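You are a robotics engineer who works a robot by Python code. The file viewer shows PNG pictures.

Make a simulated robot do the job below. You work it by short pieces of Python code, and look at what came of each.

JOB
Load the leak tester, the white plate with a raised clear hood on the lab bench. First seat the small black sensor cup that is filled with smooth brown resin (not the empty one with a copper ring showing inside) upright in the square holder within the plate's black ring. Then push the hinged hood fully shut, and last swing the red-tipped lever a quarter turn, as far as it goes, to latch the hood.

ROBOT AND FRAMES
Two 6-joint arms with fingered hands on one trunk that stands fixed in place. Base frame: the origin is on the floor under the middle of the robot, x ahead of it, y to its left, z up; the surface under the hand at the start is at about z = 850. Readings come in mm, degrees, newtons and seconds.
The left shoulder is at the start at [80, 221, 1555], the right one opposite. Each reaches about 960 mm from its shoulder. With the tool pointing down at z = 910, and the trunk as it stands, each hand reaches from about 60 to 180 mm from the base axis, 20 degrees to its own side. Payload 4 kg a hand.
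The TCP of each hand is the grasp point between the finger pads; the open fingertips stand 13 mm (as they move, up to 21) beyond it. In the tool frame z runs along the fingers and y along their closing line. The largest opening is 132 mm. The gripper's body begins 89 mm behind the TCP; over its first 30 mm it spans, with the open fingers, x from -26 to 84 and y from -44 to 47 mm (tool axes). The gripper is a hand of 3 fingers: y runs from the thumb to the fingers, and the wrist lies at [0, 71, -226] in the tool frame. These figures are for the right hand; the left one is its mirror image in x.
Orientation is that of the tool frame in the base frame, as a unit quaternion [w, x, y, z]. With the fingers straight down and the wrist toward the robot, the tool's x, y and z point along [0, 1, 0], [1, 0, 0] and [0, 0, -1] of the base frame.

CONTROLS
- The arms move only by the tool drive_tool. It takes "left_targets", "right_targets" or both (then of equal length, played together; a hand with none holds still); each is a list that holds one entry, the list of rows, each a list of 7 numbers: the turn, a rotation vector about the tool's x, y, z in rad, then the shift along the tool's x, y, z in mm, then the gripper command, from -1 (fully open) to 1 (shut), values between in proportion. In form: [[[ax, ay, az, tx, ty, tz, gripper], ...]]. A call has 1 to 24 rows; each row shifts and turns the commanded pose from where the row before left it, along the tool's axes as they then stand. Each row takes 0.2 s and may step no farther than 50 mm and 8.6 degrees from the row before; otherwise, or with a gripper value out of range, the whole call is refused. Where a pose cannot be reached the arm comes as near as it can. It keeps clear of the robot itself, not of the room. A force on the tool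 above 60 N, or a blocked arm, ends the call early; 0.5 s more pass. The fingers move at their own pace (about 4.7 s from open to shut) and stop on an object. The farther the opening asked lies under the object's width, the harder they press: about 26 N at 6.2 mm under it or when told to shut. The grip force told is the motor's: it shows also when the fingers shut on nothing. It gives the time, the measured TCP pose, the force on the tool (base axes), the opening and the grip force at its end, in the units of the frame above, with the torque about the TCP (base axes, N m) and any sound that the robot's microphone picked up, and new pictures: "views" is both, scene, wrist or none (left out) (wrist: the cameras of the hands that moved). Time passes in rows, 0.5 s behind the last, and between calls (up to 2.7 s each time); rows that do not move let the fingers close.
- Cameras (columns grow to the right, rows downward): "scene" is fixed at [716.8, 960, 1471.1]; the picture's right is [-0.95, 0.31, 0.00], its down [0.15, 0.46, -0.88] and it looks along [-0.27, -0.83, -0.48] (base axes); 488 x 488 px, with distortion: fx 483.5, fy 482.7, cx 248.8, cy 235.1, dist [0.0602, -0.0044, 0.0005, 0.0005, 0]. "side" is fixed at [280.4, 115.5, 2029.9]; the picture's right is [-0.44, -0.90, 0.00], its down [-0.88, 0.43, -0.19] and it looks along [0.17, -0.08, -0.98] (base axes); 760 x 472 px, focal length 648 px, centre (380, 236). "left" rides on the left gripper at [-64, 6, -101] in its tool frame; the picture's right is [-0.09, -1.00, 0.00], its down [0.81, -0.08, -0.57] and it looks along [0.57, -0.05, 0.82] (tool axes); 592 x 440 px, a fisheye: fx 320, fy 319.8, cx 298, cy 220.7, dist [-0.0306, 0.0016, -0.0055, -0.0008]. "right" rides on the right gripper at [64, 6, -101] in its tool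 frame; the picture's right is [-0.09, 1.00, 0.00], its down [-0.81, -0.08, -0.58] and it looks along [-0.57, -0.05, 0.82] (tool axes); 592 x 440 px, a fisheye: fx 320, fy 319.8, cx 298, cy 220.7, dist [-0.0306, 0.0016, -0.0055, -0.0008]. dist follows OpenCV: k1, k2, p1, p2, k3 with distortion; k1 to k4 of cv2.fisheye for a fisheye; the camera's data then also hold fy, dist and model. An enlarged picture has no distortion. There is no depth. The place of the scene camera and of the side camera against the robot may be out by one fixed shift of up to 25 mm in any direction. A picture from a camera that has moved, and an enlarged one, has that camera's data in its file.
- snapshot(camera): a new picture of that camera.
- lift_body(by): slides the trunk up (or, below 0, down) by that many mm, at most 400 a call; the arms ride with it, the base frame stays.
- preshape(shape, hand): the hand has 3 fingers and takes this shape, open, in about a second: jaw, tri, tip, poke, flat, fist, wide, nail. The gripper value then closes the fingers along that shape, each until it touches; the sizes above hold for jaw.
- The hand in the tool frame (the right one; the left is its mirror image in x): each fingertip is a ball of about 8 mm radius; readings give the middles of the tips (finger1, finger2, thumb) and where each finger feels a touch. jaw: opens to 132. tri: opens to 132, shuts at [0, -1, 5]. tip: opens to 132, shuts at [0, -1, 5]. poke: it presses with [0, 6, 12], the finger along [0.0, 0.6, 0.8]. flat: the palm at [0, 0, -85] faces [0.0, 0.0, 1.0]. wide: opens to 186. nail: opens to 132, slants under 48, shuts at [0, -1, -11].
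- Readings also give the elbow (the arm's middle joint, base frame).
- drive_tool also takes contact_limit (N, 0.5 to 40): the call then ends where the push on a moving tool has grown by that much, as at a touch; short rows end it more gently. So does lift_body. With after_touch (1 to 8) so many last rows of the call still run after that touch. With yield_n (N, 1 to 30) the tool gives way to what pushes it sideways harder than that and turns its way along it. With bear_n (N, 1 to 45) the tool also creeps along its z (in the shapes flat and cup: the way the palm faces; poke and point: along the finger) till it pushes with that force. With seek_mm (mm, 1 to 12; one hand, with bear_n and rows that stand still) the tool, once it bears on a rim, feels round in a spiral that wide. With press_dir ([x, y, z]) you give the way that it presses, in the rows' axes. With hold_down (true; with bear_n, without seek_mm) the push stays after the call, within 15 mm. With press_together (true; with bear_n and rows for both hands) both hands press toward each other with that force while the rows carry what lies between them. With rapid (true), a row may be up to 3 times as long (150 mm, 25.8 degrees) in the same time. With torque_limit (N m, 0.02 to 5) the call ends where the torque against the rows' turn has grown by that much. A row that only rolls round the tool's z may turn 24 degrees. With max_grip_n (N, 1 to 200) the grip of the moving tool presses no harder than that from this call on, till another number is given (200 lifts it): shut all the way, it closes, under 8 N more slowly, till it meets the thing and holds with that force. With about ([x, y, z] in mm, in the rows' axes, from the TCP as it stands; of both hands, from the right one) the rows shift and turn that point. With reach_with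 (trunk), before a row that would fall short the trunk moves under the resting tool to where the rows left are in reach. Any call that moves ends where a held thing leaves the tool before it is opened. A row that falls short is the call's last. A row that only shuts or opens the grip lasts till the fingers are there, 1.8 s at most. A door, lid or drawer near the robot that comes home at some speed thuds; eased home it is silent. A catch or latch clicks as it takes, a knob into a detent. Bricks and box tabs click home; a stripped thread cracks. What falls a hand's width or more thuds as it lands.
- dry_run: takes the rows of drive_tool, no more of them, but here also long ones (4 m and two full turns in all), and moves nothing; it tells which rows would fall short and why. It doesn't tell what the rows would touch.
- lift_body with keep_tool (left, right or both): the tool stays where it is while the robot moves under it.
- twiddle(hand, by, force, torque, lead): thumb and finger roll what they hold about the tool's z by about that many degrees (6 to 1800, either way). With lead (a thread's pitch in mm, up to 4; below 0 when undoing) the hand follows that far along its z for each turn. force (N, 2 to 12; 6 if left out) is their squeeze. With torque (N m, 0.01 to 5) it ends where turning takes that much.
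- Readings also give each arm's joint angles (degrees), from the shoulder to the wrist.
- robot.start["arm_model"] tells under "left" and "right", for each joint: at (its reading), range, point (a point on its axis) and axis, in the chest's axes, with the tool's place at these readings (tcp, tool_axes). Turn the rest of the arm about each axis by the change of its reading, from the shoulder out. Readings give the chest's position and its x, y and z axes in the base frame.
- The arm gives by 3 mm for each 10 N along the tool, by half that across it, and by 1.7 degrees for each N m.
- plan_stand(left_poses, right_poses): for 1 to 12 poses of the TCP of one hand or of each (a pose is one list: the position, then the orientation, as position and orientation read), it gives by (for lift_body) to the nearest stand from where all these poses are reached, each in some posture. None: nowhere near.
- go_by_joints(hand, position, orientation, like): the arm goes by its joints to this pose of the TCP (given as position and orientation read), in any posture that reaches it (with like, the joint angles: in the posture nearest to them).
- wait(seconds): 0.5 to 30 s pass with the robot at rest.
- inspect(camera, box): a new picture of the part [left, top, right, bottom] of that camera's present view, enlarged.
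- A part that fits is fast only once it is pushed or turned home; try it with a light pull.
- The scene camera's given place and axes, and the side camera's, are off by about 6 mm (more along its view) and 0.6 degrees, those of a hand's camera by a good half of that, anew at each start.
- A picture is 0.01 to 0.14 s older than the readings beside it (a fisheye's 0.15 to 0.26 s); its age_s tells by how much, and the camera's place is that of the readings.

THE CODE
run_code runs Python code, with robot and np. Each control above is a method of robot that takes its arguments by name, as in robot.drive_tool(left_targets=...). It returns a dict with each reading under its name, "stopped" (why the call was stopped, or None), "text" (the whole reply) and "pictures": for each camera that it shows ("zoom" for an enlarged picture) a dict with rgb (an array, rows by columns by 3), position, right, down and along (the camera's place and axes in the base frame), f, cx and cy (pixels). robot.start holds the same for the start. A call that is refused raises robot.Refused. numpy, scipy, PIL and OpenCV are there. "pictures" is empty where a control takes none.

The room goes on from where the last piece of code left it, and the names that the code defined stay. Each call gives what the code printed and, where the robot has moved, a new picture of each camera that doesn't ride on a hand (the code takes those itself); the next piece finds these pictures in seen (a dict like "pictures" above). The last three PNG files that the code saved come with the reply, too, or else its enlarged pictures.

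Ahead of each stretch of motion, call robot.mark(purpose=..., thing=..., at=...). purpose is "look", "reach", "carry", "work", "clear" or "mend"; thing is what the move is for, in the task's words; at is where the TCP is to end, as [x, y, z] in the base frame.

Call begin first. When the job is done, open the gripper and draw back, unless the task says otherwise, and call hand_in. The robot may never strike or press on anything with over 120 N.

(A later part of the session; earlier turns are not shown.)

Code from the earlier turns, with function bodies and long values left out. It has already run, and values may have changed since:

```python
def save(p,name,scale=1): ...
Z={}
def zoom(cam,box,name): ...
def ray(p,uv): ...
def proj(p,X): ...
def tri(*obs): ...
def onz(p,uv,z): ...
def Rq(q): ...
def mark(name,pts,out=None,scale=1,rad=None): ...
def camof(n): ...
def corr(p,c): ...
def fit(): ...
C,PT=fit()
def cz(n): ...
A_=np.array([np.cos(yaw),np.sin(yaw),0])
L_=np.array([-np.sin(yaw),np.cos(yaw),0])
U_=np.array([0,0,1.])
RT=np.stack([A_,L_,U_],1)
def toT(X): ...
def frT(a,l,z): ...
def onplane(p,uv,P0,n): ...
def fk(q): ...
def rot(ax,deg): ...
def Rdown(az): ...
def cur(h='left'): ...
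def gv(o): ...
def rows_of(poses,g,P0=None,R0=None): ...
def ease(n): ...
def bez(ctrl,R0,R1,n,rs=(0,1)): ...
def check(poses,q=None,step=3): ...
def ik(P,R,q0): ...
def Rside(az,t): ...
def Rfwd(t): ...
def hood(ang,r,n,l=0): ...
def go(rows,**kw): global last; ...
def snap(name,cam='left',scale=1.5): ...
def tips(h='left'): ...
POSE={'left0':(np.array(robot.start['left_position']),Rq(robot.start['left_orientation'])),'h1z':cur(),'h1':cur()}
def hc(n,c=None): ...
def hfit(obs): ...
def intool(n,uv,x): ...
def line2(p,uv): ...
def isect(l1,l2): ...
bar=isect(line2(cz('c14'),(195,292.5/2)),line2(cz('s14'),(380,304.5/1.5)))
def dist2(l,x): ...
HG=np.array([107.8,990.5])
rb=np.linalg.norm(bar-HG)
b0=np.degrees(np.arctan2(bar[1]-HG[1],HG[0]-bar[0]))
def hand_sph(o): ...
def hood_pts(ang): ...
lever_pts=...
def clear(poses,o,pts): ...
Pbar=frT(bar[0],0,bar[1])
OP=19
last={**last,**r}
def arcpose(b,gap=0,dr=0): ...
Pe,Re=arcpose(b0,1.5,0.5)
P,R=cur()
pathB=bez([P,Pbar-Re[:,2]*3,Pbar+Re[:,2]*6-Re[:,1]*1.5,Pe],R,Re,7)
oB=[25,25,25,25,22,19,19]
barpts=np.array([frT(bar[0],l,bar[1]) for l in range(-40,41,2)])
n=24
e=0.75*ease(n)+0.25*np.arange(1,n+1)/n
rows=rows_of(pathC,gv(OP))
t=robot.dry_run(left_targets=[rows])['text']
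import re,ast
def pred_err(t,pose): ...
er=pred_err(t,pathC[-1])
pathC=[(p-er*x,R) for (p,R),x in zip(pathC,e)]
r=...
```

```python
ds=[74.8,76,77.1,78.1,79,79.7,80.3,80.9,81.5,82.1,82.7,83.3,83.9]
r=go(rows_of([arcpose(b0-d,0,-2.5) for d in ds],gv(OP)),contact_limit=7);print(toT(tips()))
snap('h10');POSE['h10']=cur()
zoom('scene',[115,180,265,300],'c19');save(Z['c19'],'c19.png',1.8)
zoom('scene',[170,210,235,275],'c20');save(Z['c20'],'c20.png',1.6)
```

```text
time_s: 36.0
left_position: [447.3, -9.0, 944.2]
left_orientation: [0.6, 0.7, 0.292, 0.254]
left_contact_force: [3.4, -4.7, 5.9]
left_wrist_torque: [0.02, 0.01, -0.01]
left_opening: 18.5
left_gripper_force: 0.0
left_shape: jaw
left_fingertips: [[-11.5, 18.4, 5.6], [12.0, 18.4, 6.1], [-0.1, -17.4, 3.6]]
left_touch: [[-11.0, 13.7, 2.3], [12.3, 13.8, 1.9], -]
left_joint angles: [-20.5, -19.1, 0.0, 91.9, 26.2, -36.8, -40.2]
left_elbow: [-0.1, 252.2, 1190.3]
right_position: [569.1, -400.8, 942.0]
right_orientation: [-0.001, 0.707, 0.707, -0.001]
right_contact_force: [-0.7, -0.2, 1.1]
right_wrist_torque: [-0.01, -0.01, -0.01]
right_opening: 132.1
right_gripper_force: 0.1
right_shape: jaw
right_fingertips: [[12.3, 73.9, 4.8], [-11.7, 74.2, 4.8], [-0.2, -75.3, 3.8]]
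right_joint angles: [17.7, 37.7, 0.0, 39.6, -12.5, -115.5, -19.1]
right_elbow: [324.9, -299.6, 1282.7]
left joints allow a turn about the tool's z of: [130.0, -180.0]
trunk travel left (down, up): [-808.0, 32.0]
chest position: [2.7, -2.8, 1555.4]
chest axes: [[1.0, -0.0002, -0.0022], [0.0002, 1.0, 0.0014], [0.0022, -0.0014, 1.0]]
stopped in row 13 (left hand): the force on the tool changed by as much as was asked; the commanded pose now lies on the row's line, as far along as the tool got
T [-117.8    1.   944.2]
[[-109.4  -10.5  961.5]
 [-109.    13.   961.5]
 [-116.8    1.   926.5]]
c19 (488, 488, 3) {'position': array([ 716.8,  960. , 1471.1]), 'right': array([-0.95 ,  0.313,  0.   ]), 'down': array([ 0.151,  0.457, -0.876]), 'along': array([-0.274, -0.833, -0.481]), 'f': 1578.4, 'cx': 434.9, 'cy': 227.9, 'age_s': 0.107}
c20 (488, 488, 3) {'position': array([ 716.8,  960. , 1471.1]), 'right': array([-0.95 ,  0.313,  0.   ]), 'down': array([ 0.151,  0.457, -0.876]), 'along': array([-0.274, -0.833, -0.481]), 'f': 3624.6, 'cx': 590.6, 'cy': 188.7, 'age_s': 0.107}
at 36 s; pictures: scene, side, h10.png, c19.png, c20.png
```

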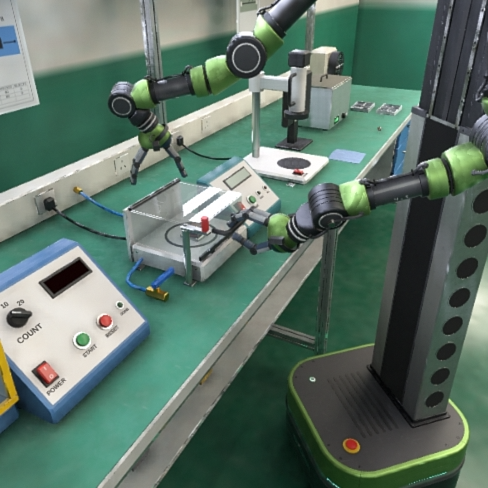

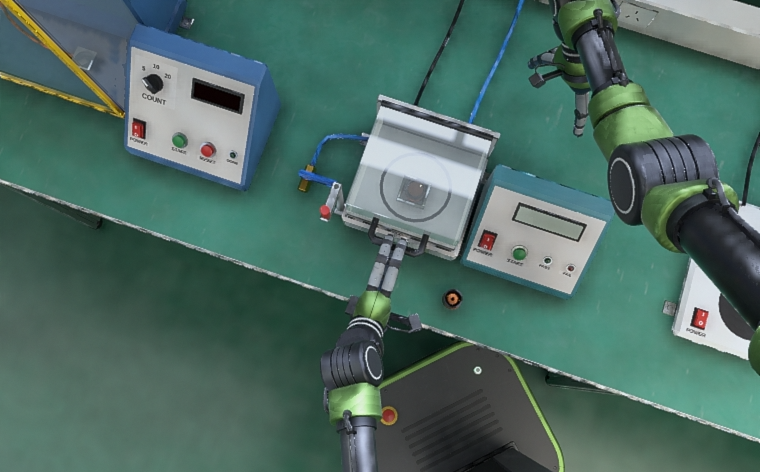

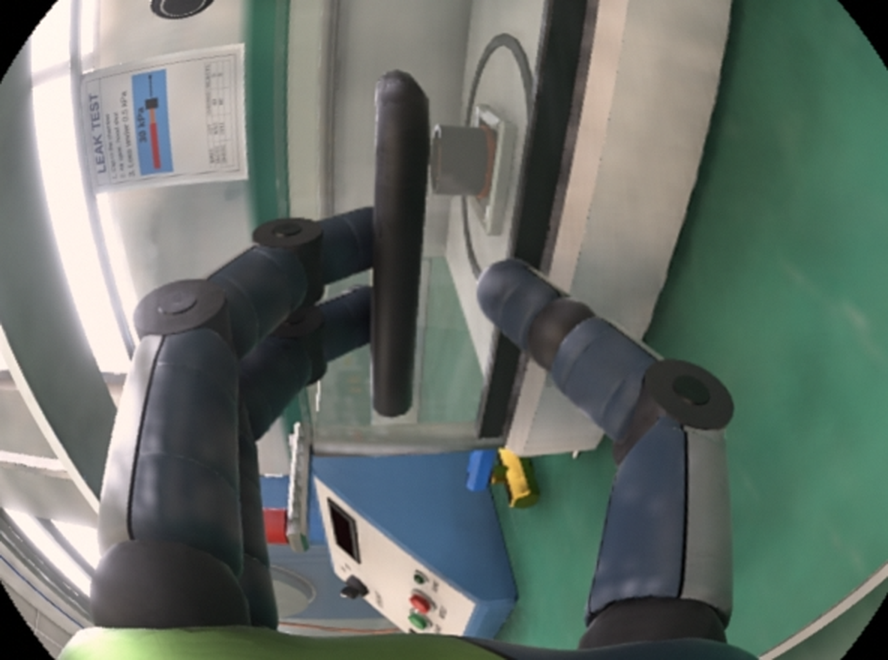

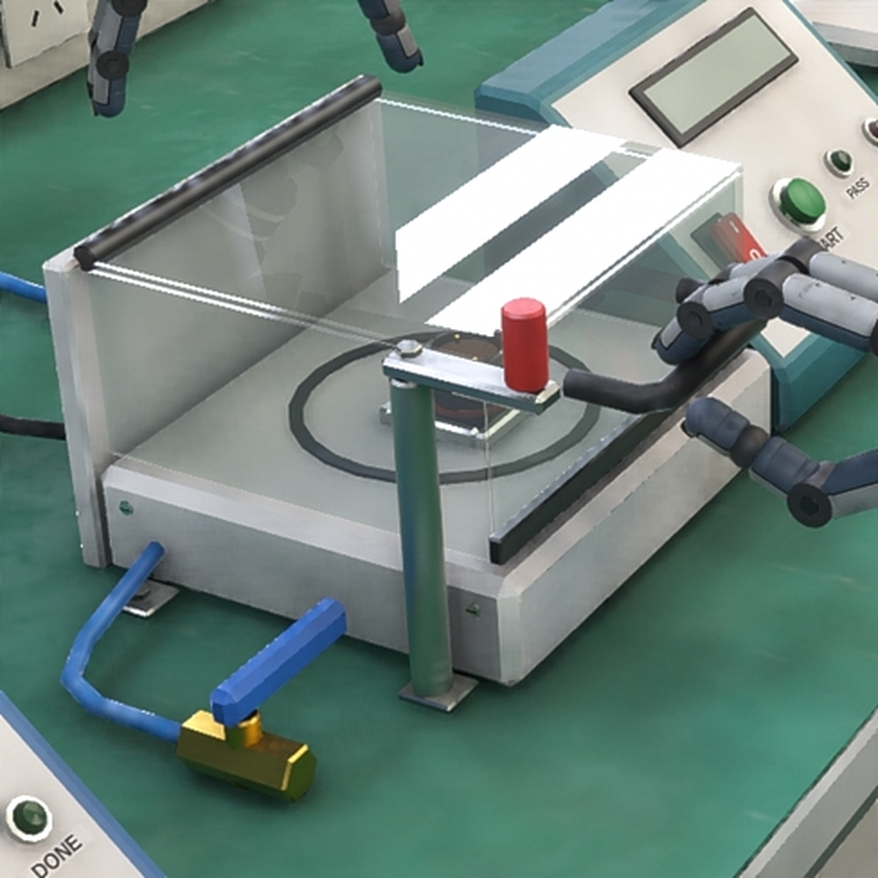

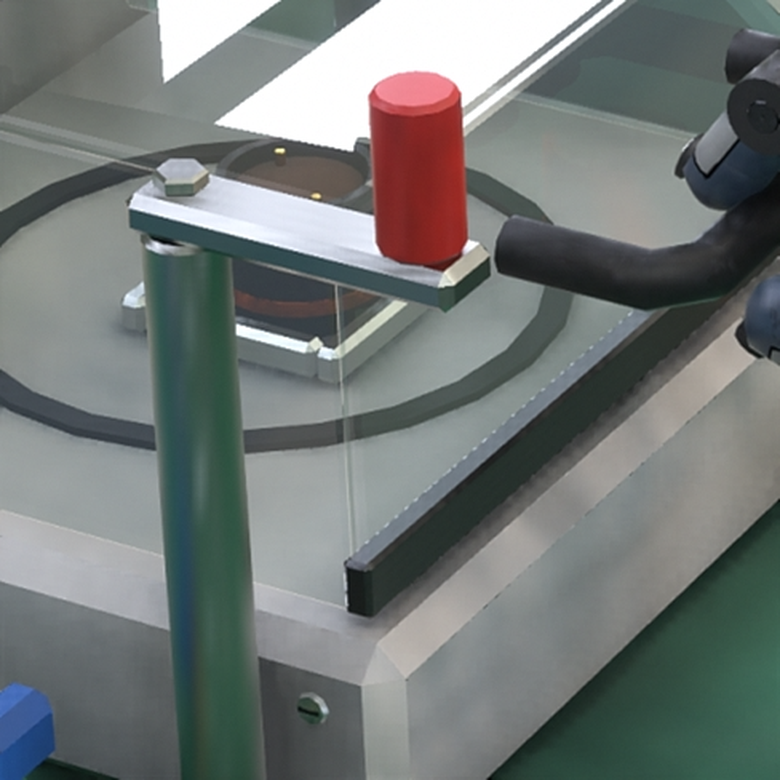

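```python
print('lip bottom',toT(onplane(cz('c20'),(368/1.6,617/1.6),frT(0,100,0),L_)),'hood top R',toT(onplane(cz('c19'),(742/1.8,163/1.8),frT(0,-100,0),L_)))
zoom('side',[290,155,400,250],'s21');save(Z['s21'],'s21.png',1.3)
PIV=frT(-59,122.2,0);rl=49.6;OL=28
def levpose(ph,gap=0,dz=0):
    x=np.clip(ph/90,0,1.2);R=Rside(55+62*x,21-9*x);p=np.radians(ph)
    K=PIV+rl*(-A_*np.cos(p)-L_*np.sin(p))+U_*(1018+dz)
    return K-R@np.array([0,OL/2+8-11.2-gap,5.]),R
Pl,Rl=levpose(0,8,27)
P,R=cur()
pathD=bez([P,P+U_*14-A_*4,P+U_*8-A_*60,frT(-195,15,965),frT(-175,85,1050),Pl-A_*25+U_*22,Pl],R,Rl,24,(0.1,0.97))
oD=[24,28]+[28]*22
q=check(pathD,step=2)
barpts=np.array([frT(-116,l,953) for l in range(-44,45,2)])
print(clear(pathD,oD,barpts));print(clear(pathD,oD,hood_pts(0)));print(clear(pathD,oD,lever_pts))
print(np.abs(np.array([np.r_[np.degrees(np.linalg.norm(x[:3])),np.linalg.norm(x[3:6])] for x in rows_of(pathD,0)])).max(0))
pl=[levpose(a) for a in range(0,101,20)]
check(pl,q,1);print(clear(pl,OL,hood_pts(0)))
print(robot.dry_run(left_targets=[rows_of(pathD[1::2]+pl,gv(OL))])['text'])
```

```text
lip bottom [-78.8 100.  902.5] hood top R [ -78.5 -100.   990.5]
s21 (472, 760, 3) {'position': array([ 280.4,  115.5, 2029.9]), 'right': array([-0.438, -0.899,  0.   ]), 'down': array([-0.882,  0.43 , -0.192]), 'along': array([ 0.173, -0.084, -0.981]), 'f': 3221.5, 'cx': 553.9, 'cy': 402.4, 'age_s': 0.067}
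0 [-118.2    1.   945.2] [-21. -19.   0.  91.  26. -37. -40.] 0.0 wrist [-330.6   -0.8 1049.1] elbow [   0.  250. 1188.]
2 [-125.     1.3  949.9] [-20. -20.   0.  93.  27. -37. -41.] 0.0 wrist [-337.4   -0.6 1053.8] elbow [  -7.  252. 1190.]
4 [-139.6    3.3  954.6] [-18. -22.   0.  96.  27. -39. -41.] 0.0 wrist [-350.9    0.  1060.7] elbow [ -21.  253. 1193.]
6 [-157.    10.4  963.1] [-18. -25.   0. 102.  24. -47. -27.] 0.0 wrist [-358.5   -1.8 1086.1] elbow [ -36.  257. 1198.]
8 [-168.7   25.   978.7] [-16. -25.   0. 108.  23. -59. -13.] 0.0 wrist [-355.9    7.4 1122.1] elbow [ -40.  254. 1199.]
10 [-171.1   43.5  998. ] [-14. -23.   0. 114.  24. -73.   1.] 0.0 wrist [-340.1   26.5 1162.5] elbow [ -26.  246. 1194.]
12 [-166.8   62.8 1017.4] [-11. -17.   0. 116.  27. -87.  17.] 0.0 wrist [-315.6   53.5 1200.9] elbow [   7.  235. 1186.]
14 [-157.9   81.4 1034.8] [ -9. -10.   0. 115.  32. -98.  32.] 0.0 wrist [-287.3   86.  1232.6] elbow [  51.  225. 1179.]
16 [-145.8   98.  1048.3] [  -7.   -3.    0.  112.   38. -105.   47.] 0.0 wrist [-258.6  120.  1254.9] elbow [  98.  218. 1179.]
18 [-131.4  111.  1055.6] [  -6.    3.    0.  107.   43. -108.   59.] 0.0 wrist [-232.1  150.3 1265.8] elbow [ 139.  214. 1183.]
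20 [-117.9  117.9 1054.6] [  -6.    8.    0.  101.   46. -108.   67.] 0.0 wrist [-210.9  171.1 1265.3] elbow [ 167.  211. 1189.]
22 [-110.7  119.1 1050.4] [  -6.    9.    0.   99.   47. -107.   68.] 0.0 wrist [-202.4  175.1 1261. ] elbow [ 175.  210. 1191.]
23 [-109.9  119.1 1049.7] [  -6.    9.    0.   99.   47. -107.   68.] 0.0 wrist [-201.6  175.1 1260.3] elbow [ 175.  210. 1191.]
[(4, 0), (8, 0), (9, 0), (13, 0), (19, 0), (26, 4), (35, 0), (41, 8), (47, 8), (51, 8), (55, 8), (59, 8), (63, 8), (69, 8), (75, 8), (82, 8), (88, 8), (94, 8), (99, 8), (102, 8), (102, 8), (101, 8), (100, 8), (99, 8)]
[(22, 0), (24, 0), (28, 0), (35, 0), (43, 0), (50, 0), (57, 0), (63, 0), (67, 0), (70, 0), (71, 0), (73, 0), (74, 0), (75, 0), (76, 0), (74, 8), (72, 8), (70, 8), (68, 8), (64, 8), (60, 8), (56, 8), (53, 8), (52, 8)]
[(100, 5), (100, 5), (101, 5), (101, 5), (101, 4), (98, 4), (94, 4), (88, 4), (82, 4), (75, 4), (68, 4), (62, 4), (57, 0), (48, 0), (41, 0), (36, 0), (34, 0), (33, 0), (33, 0), (32, 0), (29, 4), (25, 4), (22, 4), (21, 4)]
[ 7.908 13.877]
0 [-108.5  111.3 1022.7] [  -7.    8.    0.   96.   46. -103.   66.] 0.0 wrist [-200.2  167.2 1233.3] elbow [ 167.  209. 1189.]
1 [-102.8   94.7 1022.7] [-11.   5.   0. 100.  43. -93.  80.] 0.0 wrist [-198.4  130.2 1236. ] elbow [ 148.  207. 1185.]
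2 [ -91.6   80.8 1022.8] [-16.   4.   0. 102.  37. -84.  96.] 0.0 wrist [-186.9   97.1 1238.5] elbow [ 140.  203. 1184.]
3 [ -76.2   71.5 1022.8] [-21.   5.   0. 101.  30. -75. 112.] 0.0 wrist [-167.9   70.4 1240.7] elbow [ 143.  196. 1184.]
4 [ -58.3   67.8 1022.9] [-24.   7.   0.  99.  21. -69. 129.] 0.0 wrist [-143.9   51.8 1242.7] elbow [ 155.  186. 1188.]
5 [ -40.    70.3 1022.9] [-27.  10.   0.  95.  12. -65. 146.] 0.0 wrist [-117.8   42.  1244.4] elbow [ 172.  173. 1193.]
[(28, 8), (23, 8), (20, 8), (20, 8), (17, 4), (17, 4)]
every row is in reach
left fingertips at the last pose, as now bent (base frame): [[549.0, 9.0, 1017.0], [529.0, -4.0, 1012.0], [559.0, -27.0, 1016.0]]
at 36 s; pictures: scene, side, s21.png
```

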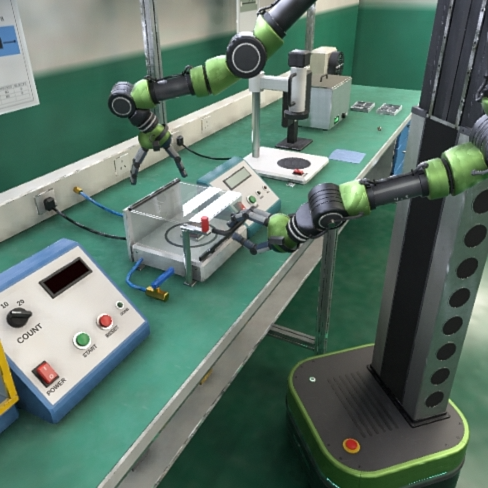

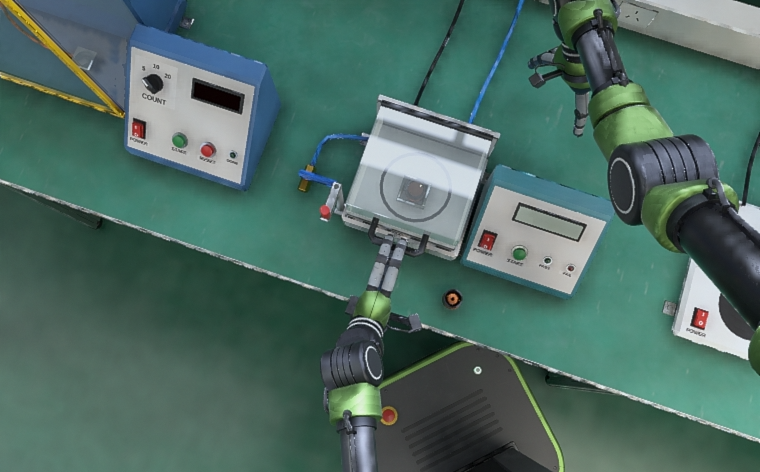

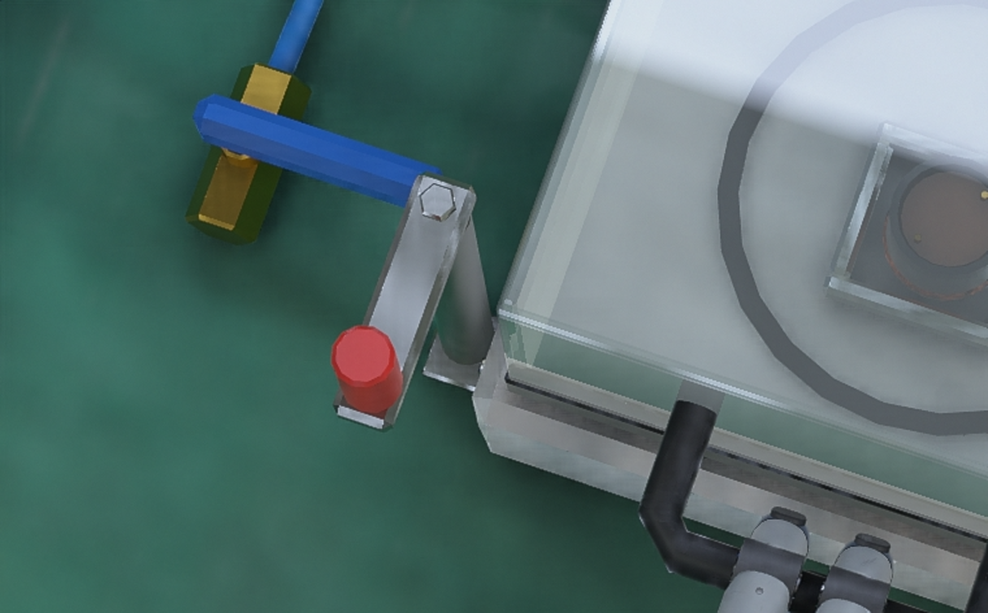

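```python
P,R=cur()
pathD=bez([P,P+U_*20,P+U_*6-A_*50,frT(-200,15,962),frT(-175,85,1050),Pl-A_*25+U_*22,Pl],R,Rl,24,(0.12,0.98))
print(clear(pathD,oD,barpts)[:10]);print([toT(p) for p,_ in pathD[:6]])
rows=rows_of(pathD,gv(OL));t=robot.dry_run(left_targets=[rows])['text'];er=pred_err(t,pathD[-1]);print(t,er@RT)
pathD=[(p-er*x,R) for (p,R),x in zip(pathD,ease(24))]
if 'fall short' not in t and np.linalg.norm(er)<8:
    robot.mark(purpose='reach',thing='red-tipped lever',at=[float(v) for v in levpose(0)[0]])
    r=go(rows_of(pathD,gv(OL)));print(toT(Pl),toT(tips()))
snap('h11');POSE['h11']=cur();Z['h11c']=hc('h11');mark('h11c',np.r_[[PT['red']],tips()],out='h11.png',scale=1.5,rad=8)
zoom('scene',[160,180,250,275],'c22');Z['c22c']=cz('c22');mark('c22c',tips(),out='c22.png',rad=8,scale=1.6)
```

```text
[(4, 0), (9, 0), (11, 0), (14, 0), (19, 0), (25, 8), (32, 8), (39, 8), (45, 8), (50, 8)]
[array([-117.8,    1. ,  945.3]), array([-118.9,    1.1,  948.3]), array([-122.8,    1.3,  951.7]), array([-129.1,    2. ,  954.2]), array([-137. ,    3.5,  956.6]), array([-145.8,    6.4,  959.7])]
every row is in reach
left fingertips at the last pose, as now bent (base frame): [[554.0, 78.0, 1046.0], [536.0, 91.0, 1037.0], [524.0, 56.0, 1044.0]] [-3.285 -1.236 -2.526]
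time_s: 41.2
left_position: [536.5, 70.5, 1050.9]
left_orientation: [0.169, 0.297, 0.938, -0.054]
left_contact_force: [-0.4, -0.5, 0.3]
left_wrist_torque: [0.01, -0.01, -0.01]
left_opening: 28.7
left_gripper_force: 0.1
left_shape: jaw
left_fingertips: [[-11.9, 22.2, 5.4], [12.3, 21.9, 4.7], [-0.3, -23.4, 4.1]]
left_joint angles: [-6.2, 9.0, 0.0, 99.6, 46.6, -107.6, 68.7]
left_elbow: [177.5, 209.5, 1191.0]
right_position: [569.0, -400.1, 942.2]
right_orientation: [-0.001, 0.707, 0.707, -0.001]
right_contact_force: [-0.3, 0.3, 0.5]
right_wrist_torque: [-0.02, 0.0, -0.01]
right_opening: 132.1
right_gripper_force: 0.0
right_shape: jaw
right_fingertips: [[12.3, 73.9, 4.8], [-11.7, 74.2, 4.8], [-0.2, -75.3, 3.8]]
right_joint angles: [17.7, 37.5, 0.0, 40.1, -12.5, -115.7, -19.2]
right_elbow: [326.6, -298.7, 1279.6]
left joints allow a turn about the tool's z of: [10.0, -100.0]
trunk travel left (down, up): [-808.0, 32.0]
chest position: [3.7, -0.8, 1555.3]
chest axes: [[1.0, 0.0, -0.0028], [0.0, 1.0, 0.0007], [0.0028, -0.0007, 1.0]]
T [-110.5  120.3 1050.9]
[-109.9  119.1 1049.7] [[-101.4  144.4 1050. ]
 [-123.9  140.2 1042.2]
 [-104.9   97.5 1047.2]]
c22 (488, 488, 3) {'position': array([ 716.8,  960. , 1471.1]), 'right': array([-0.95 ,  0.313,  0.   ]), 'down': array([ 0.151,  0.457, -0.876]), 'along': array([-0.274, -0.833, -0.481]), 'f': 2481.7, 'cx': 468.3, 'cy': 283.0, 'age_s': 0.109}
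at 41 s; pictures: scene, side, h11.png, c22.png
```

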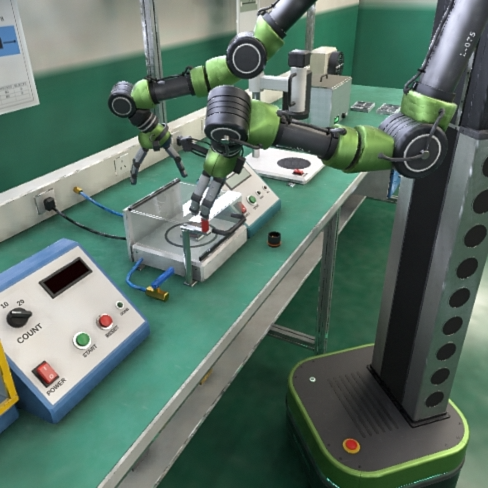

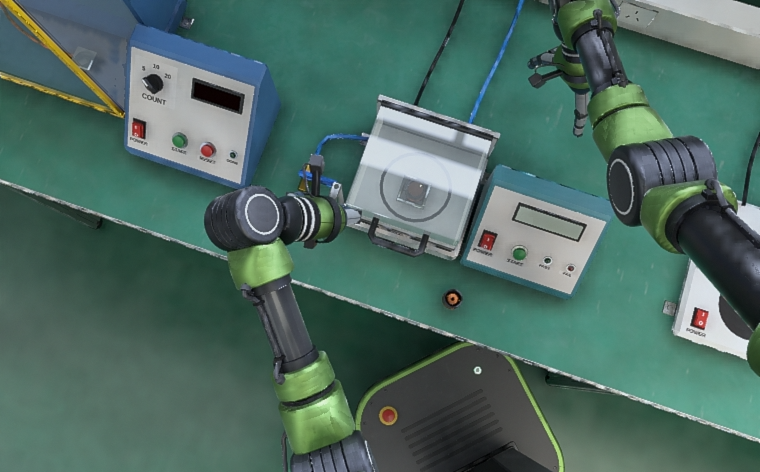

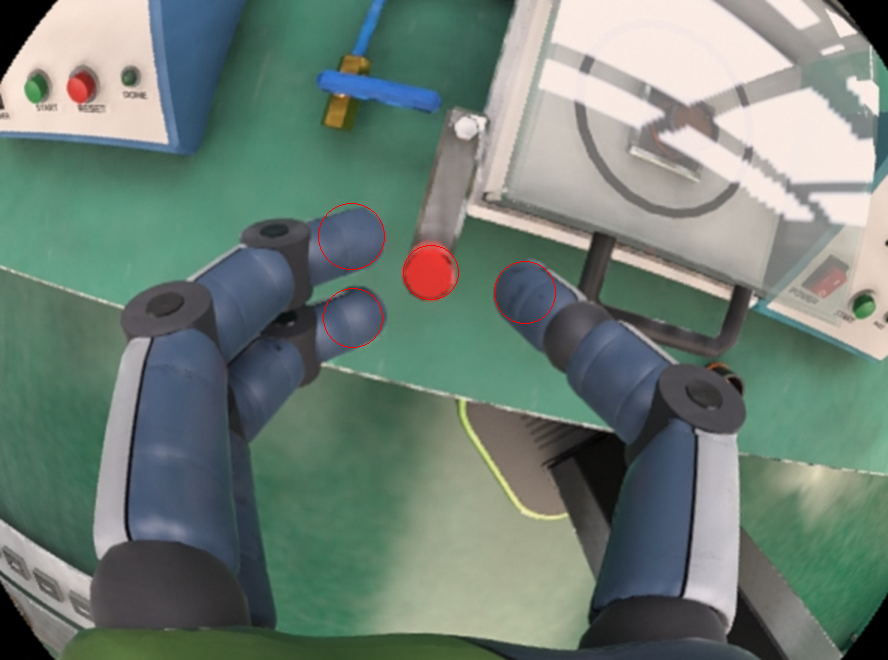

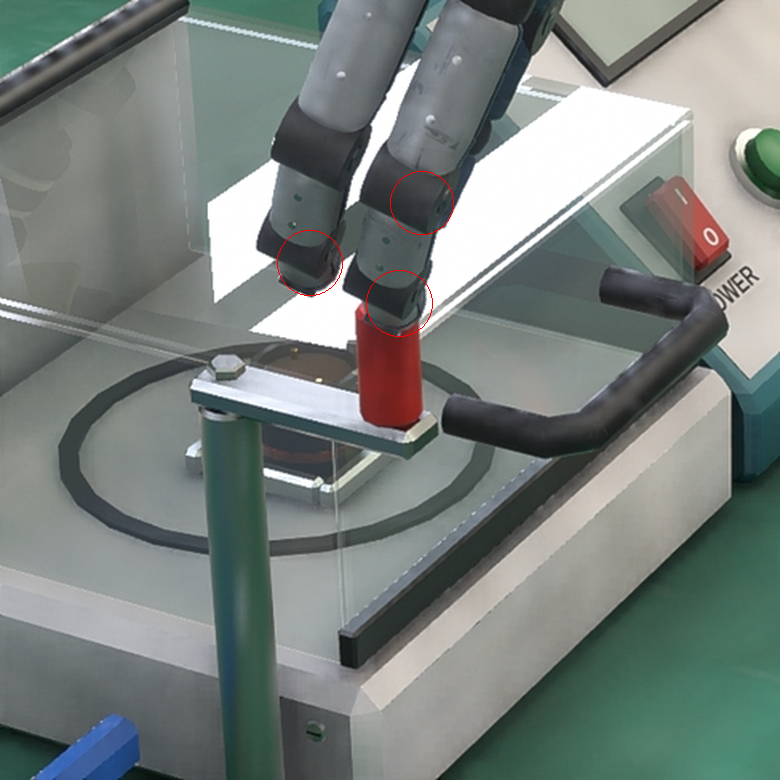

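```python
lip=toT(onplane(cz('c22'),(357/1.6,668/1.6),frT(0,100,0),L_));print('lip',lip)
assert lip[2]<903.5
P,R=cur();Pe,Re=levpose(0,2)
r=go(rows_of(bez([P,levpose(0,8,4)[0],Pe],R,Re,5),gv(OL)));print(toT(Pe))
if not r['stopped'] and np.linalg.norm(r['left_contact_force'])<4:
    phs=[1,5,10,15.5,21,26.5,32,37.5,43,48.5,54,59.5,65,70.5,75.5,80,84,87,89.5,92,94,96,98,100]
    pathE=[levpose(a) for a in phs]
    t=robot.dry_run(left_targets=[rows_of(pathE,gv(OL))])['text'];er=pred_err(t,pathE[-1]);print(t,er@RT)
    pathE=[(p-er*min(1,(i+1)/8),R) for i,(p,R) in enumerate(pathE)]
    if 'fall short' not in t:
        robot.mark(purpose='work',thing='red-tipped lever, swing a quarter turn',at=[float(v) for v in levpose(90)[0]])
        r=go(rows_of(pathE,gv(OL)),contact_limit=10);print(toT(levpose(90)[0]))
snap('h12');POSE['h12']=cur()
zoom('scene',[160,180,250,275],'c23');save(Z['c23'],'c23.png',1.6)
zoom('side',[290,155,400,250],'s23');save(Z['s23'],'s23.png',1.3)
```

```text
lip [-79.7 100.  903. ]
time_s: 42.7
left_position: [531.7, 65.8, 1021.0]
left_orientation: [0.173, 0.298, 0.937, -0.054]
left_contact_force: [0.3, -0.1, -0.3]
left_wrist_torque: [-0.01, -0.04, 0.01]
left_opening: 28.7
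left_gripper_force: 0.1
left_shape: jaw
left_fingertips: [[-11.9, 22.2, 5.4], [12.3, 21.9, 4.7], [-0.3, -23.4, 4.1]]
left_joint angles: [-6.9, 7.4, 0.0, 96.7, 45.6, -103.6, 65.4]
left_elbow: [166.3, 211.5, 1184.9]
right_position: [569.1, -400.1, 942.2]
right_orientation: [-0.001, 0.707, 0.707, -0.001]
right_contact_force: [0.5, 0.8, 0.0]
right_wrist_torque: [0.01, -0.02, 0.01]
right_opening: 132.1
right_gripper_force: 0.1
right_shape: jaw
right_fingertips: [[12.3, 73.9, 4.8], [-11.7, 74.2, 4.8], [-0.2, -75.3, 3.8]]
right_joint angles: [17.7, 37.5, 0.0, 40.1, -12.5, -115.6, -19.2]
right_elbow: [322.7, -296.6, 1280.0]
left joints allow a turn about the tool's z of: [20.0, -100.0]
trunk travel left (down, up): [-808.0, 32.0]
chest position: [3.8, -0.8, 1555.3]
chest axes: [[1.0, 0.0, -0.0028], [0.0, 1.0, 0.0007], [0.0028, -0.0007, 1.0]]
T [-110.6  113.6 1021. ]
[-108.9  113.2 1022.7]
every row is in reach
left fingertips at the last pose, as now bent (base frame): [[551.0, 9.0, 1021.0], [531.0, -4.0, 1017.0], [566.0, -35.0, 1020.0]] [ 1.918 -0.273  1.078]
time_s: 48.1
left_position: [549.8, -12.3, 1022.4]
left_orientation: [0.091, -0.294, 0.951, 0.029]
left_contact_force: [-6.6, 5.6, 1.9]
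left_wrist_torque: [0.1, 0.06, 0.04]
left_opening: 30.1
left_gripper_force: 0.1
left_shape: jaw
left_fingertips: [[-11.6, 24.4, 6.4], [11.8, 27.4, 6.6], [-0.3, -23.4, 4.1]]
left_touch: [[-5.8, 21.2, 4.3], [6.7, 22.6, 8.4], -]
left_joint angles: [-27.0, 9.6, 0.0, 95.7, 11.4, -65.7, 146.3]
left_elbow: [170.5, 176.2, 1192.7]
right_position: [568.7, -398.3, 943.7]
right_orientation: [-0.001, 0.707, 0.707, -0.001]
right_contact_force: [0.2, -0.3, -0.5]
right_wrist_torque: [0.0, 0.03, -0.01]
right_opening: 132.1
right_gripper_force: 0.1
right_shape: jaw
right_fingertips: [[12.3, 73.9, 4.8], [-11.7, 74.2, 4.8], [-0.2, -75.3, 3.8]]
right_joint angles: [17.7, 37.7, 0.0, 39.7, -12.5, -115.5, -19.2]
right_elbow: [325.9, -301.2, 1281.5]
left joints allow a turn about the tool's z of: [90.0, -20.0]
trunk travel left (down, up): [-808.0, 32.0]
chest position: [2.0, -0.1, 1554.6]
chest axes: [[1.0, 0.0002, -0.0017], [-0.0002, 1.0, 0.0], [0.0017, 0.0, 1.0]]
T [ -42.7   70.9 1022.4]
[ -49.1   68.2 1022.9]
c23 (488, 488, 3) {'position': array([ 716.8,  960. , 1471.1]), 'right': array([-0.95 ,  0.313,  0.   ]), 'down': array([ 0.151,  0.457, -0.876]), 'along': array([-0.274, -0.833, -0.481]), 'f': 2481.7, 'cx': 468.3, 'cy': 283.0, 'age_s': 0.078}
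s23 (472, 760, 3) {'position': array([ 280.4,  115.5, 2029.9]), 'right': array([-0.438, -0.899,  0.   ]), 'down': array([-0.882,  0.43 , -0.192]), 'along': array([ 0.173, -0.084, -0.981]), 'f': 3221.5, 'cx': 553.9, 'cy': 402.4, 'age_s': 0.105}
at 48 s; pictures: scene, side, h12.png, c23.png, s23.png
```

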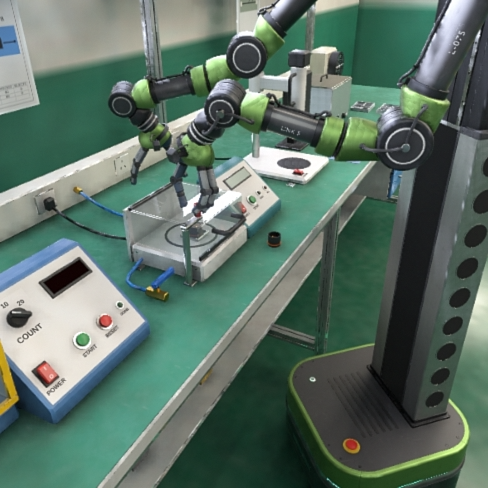

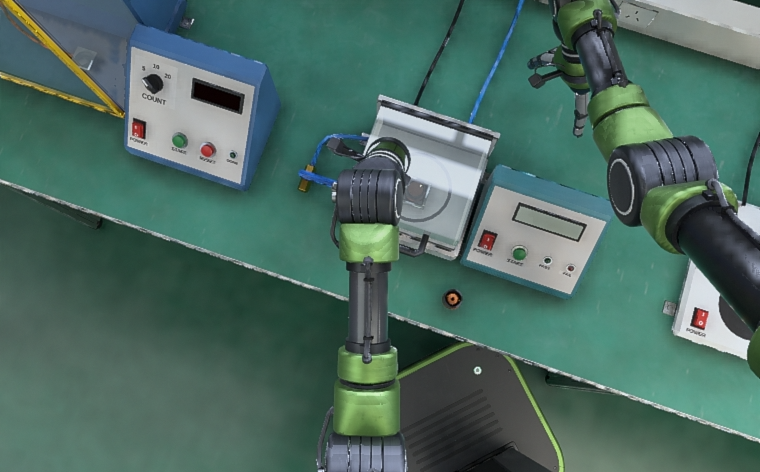

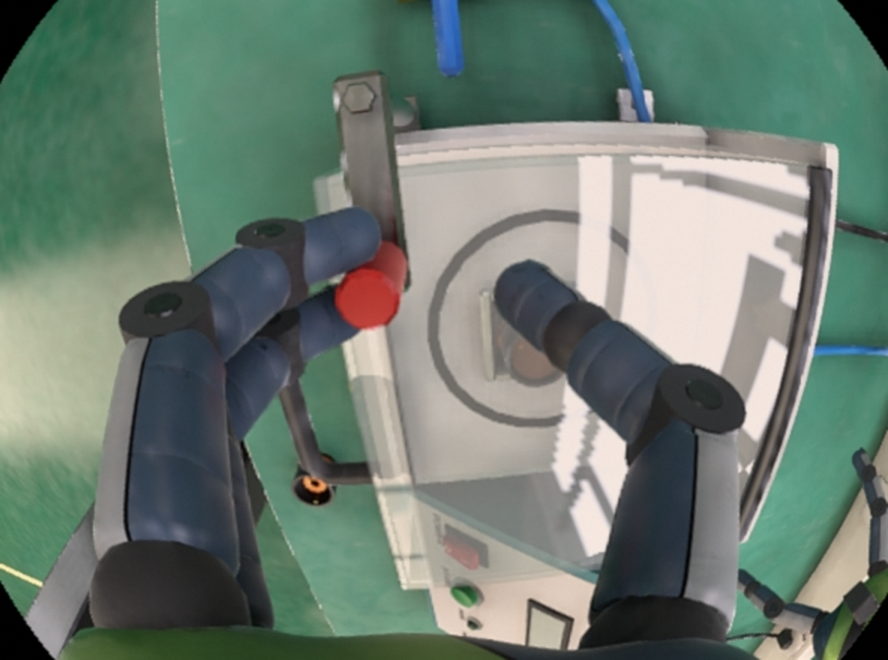

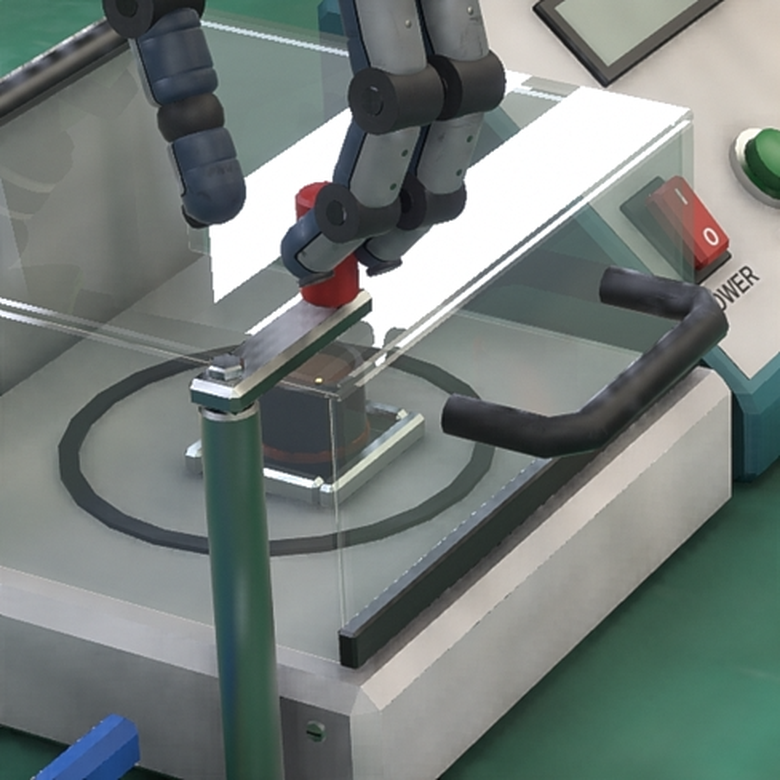

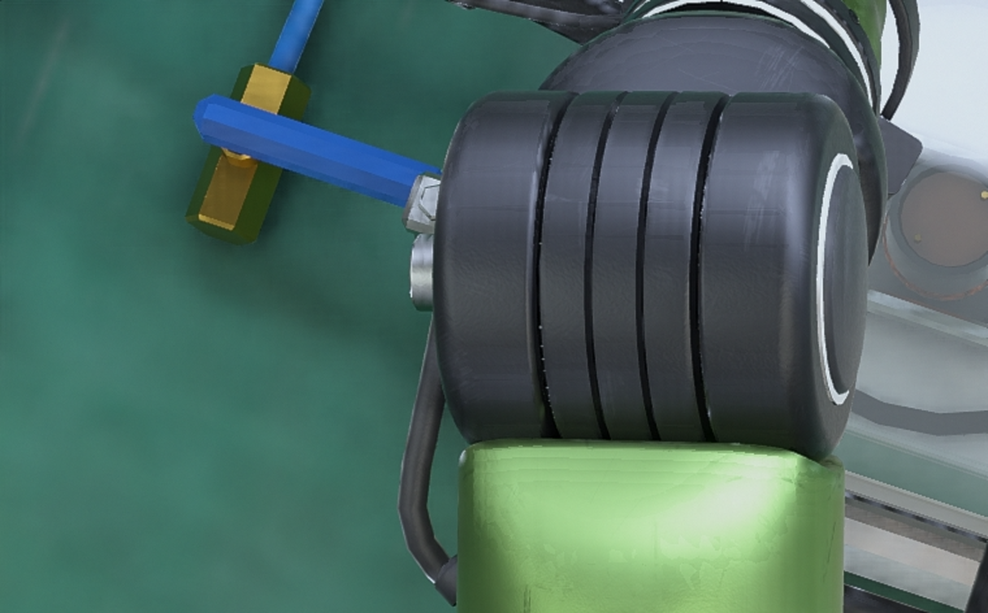

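```python
k=toT(onz(hc('h12'),(368/1.5,297/1.5),1028.8));b=toT(onz(hc('h12'),(359/1.5,97/1.5),1002));ang=np.degrees(np.arctan2(-(k-b)[1],-(k-b)[0]));print(k,b,ang)
e0=toT(onz(cz('c23'),(240/1.6,414/1.6),993));e1=toT(onz(cz('c23'),(372/1.6,313/1.6),993));ang2=np.degrees(np.arctan2(-(e1-e0)[1],-(e1-e0)[0]));print(e0,e1,ang2)
if min(ang,ang2)>87.5:
    P,R=cur();Pf=frT(-175,190,1110);Rf=Rside(100,18)
    knob=np.array([frT(k[0],k[1],z) for z in np.arange(1000,1029,2)])
    pathF=[(P-A_*6,R),(P-A_*12+U_*2,R)]+bez([P-A_*14+U_*6,P-A_*15+U_*65,frT(-90,100,1105),Pf],R,Rf,12,(0.15,1))
    print([c[0]-8 for c in clear(pathF,34,knob)])
    rows=rows_of(pathF,gv(40));t=robot.dry_run(left_targets=[rows])['text'];print(t)
    if 'fall short' not in t:
        robot.mark(purpose='clear',thing='red-tipped lever',at=[float(v) for v in Pf])
        r=go(rows_of(pathF,[gv(o) for o in np.linspace(35,104,14)]))
    zoom('scene',[115,170,265,300],'c24');save(Z['c24'],'c24.png',1.8)
    zoom('side',[310,150,460,265],'s24');save(Z['s24'],'s24.png',1.5)
```

```text
[ -59.5   72.1 1028.8] [ -59.2  121.8 1002. ] 89.6541544246268
[-67.7 130.  993. ] [-67.6  65.5 993. ] 90.08883059473773
[1, 6, 8, 11, 20, 31, 45, 62, 80, 99, 117, 131, 141, 145]
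every row is in reach
left fingertips at the last pose, as now bent (base frame): [[551.0, 189.0, 1107.0], [528.0, 188.0, 1100.0], [547.0, 140.0, 1106.0]]
time_s: 51.6
left_position: [540.4, 163.2, 1110.5]
left_orientation: [0.156, -0.087, 0.984, 0.011]
left_contact_force: [-0.2, 0.4, -1.2]
left_wrist_torque: [-0.01, 0.02, 0.0]
left_opening: 105.0
left_gripper_force: 0.0
left_shape: jaw
left_fingertips: [[-11.5, 59.5, 5.8], [11.5, 59.6, 5.8], [0.5, -61.2, 3.2]]
left_joint angles: [0.4, 3.8, 0.0, 116.9, 36.9, -94.1, 104.8]
left_elbow: [146.0, 219.9, 1182.9]
right_position: [569.1, -399.6, 942.2]
right_orientation: [-0.001, 0.707, 0.707, -0.001]
right_contact_force: [-0.6, 0.6, -0.4]
right_wrist_torque: [0.0, 0.0, 0.0]
right_opening: 132.1
right_gripper_force: 0.1
right_shape: jaw
right_fingertips: [[12.3, 73.9, 4.8], [-11.7, 74.2, 4.8], [-0.2, -75.3, 3.8]]
right_joint angles: [17.7, 37.5, 0.0, 40.0, -12.5, -115.6, -19.2]
right_elbow: [325.7, -301.3, 1281.0]
left joints allow a turn about the tool's z of: [30.0, -60.0]
trunk travel left (down, up): [-808.0, 32.0]
chest position: [4.8, -0.9, 1555.5]
chest axes: [[1.0, 0.0, -0.0027], [0.0, 1.0, 0.0005], [0.0027, -0.0005, 1.0]]
T [-173.   188.8 1110.5]
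c24 (488, 488, 3) {'position': array([ 716.8,  960. , 1471.1]), 'right': array([-0.95 ,  0.313,  0.   ]), 'down': array([ 0.151,  0.457, -0.876]), 'along': array([-0.274, -0.833, -0.481]), 'f': 1578.4, 'cx': 434.9, 'cy': 244.3, 'age_s': 0.062}
s24 (472, 760, 3) {'position': array([ 280.4,  115.5, 2029.9]), 'right': array([-0.438, -0.899,  0.   ]), 'down': array([-0.882,  0.43 , -0.192]), 'along': array([ 0.173, -0.084, -0.981]), 'f': 2661.3, 'cx': 359.5, 'cy': 353.0, 'age_s': 0.089}
at 52 s; pictures: scene, side, c24.png, s24.png
```

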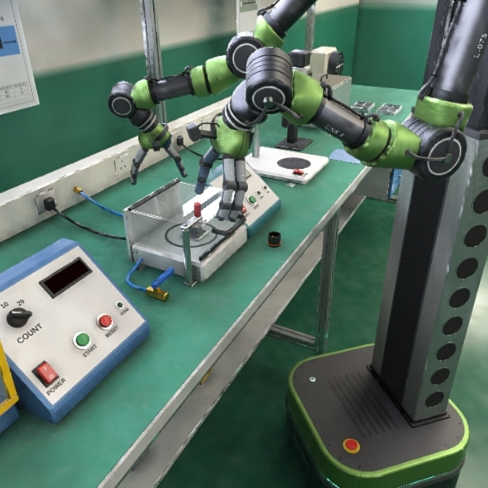

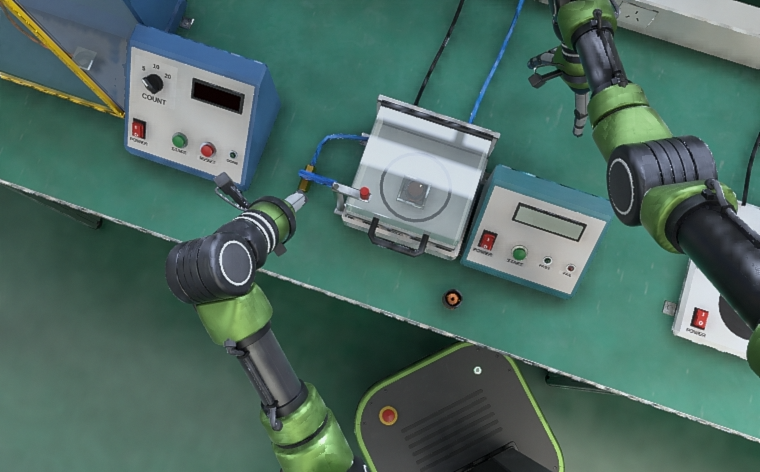

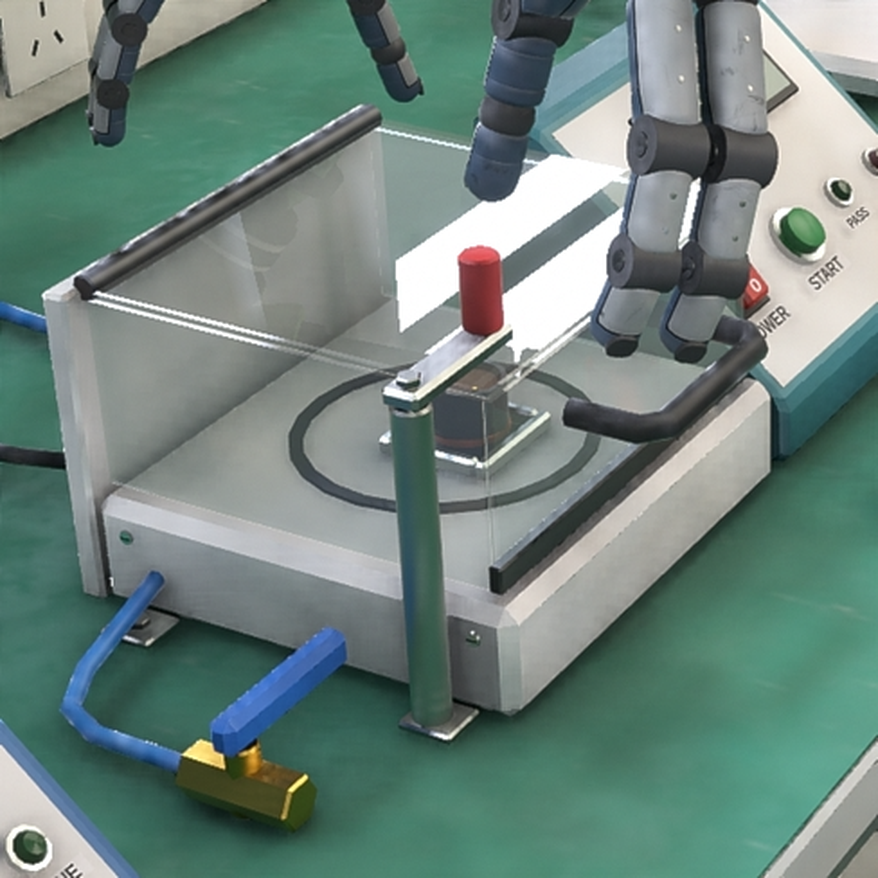

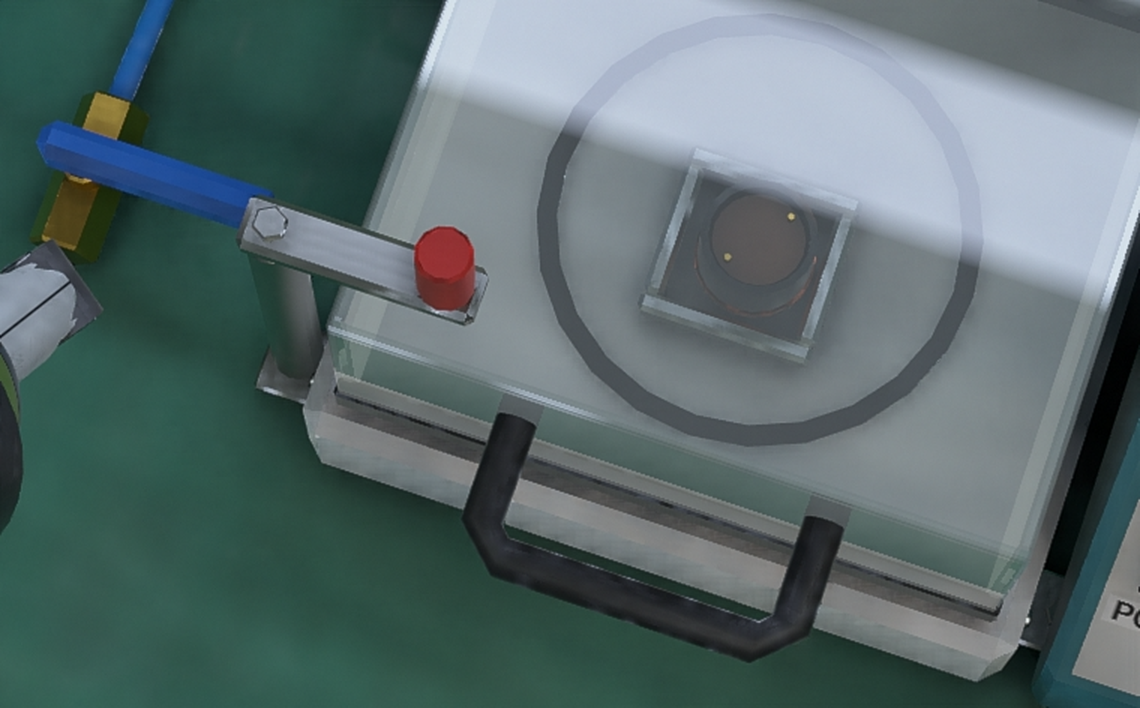

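```python
k=toT(tri((cz('s24'),(444/1.5,254/1.5)),(cz('c24'),(479.5/1.8,254/1.8)))[0]);b=toT(onz(cz('s24'),(270/1.5,221/1.5),1002))
print(k,b,'lever',np.degrees(np.arctan2(-(k-b)[1],-(k-b)[0])))
print('lip',toT(onplane(cz('c24'),(501/1.8,592/1.8),frT(0,100,0),L_)))
print('cup top',toT(onz(cz('s24'),(759/1.5,236.5/1.5),928)),'cup ring',toT(onz(cz('s24'),(756/1.5,256/1.5),906)))
```

```text
[ -58.8   72.  1029.4] [ -58.4  122.2 1002. ] lever 89.54346958590097
lip [-79.2 100.  903.6]
cup top [  0.1  -1.  928. ] cup ring [  0.4  -1.3 906. ]
at 52 s; pictures: none, as the robot has not moved
```

Request:
hand_in()

```text
Handed in.
```

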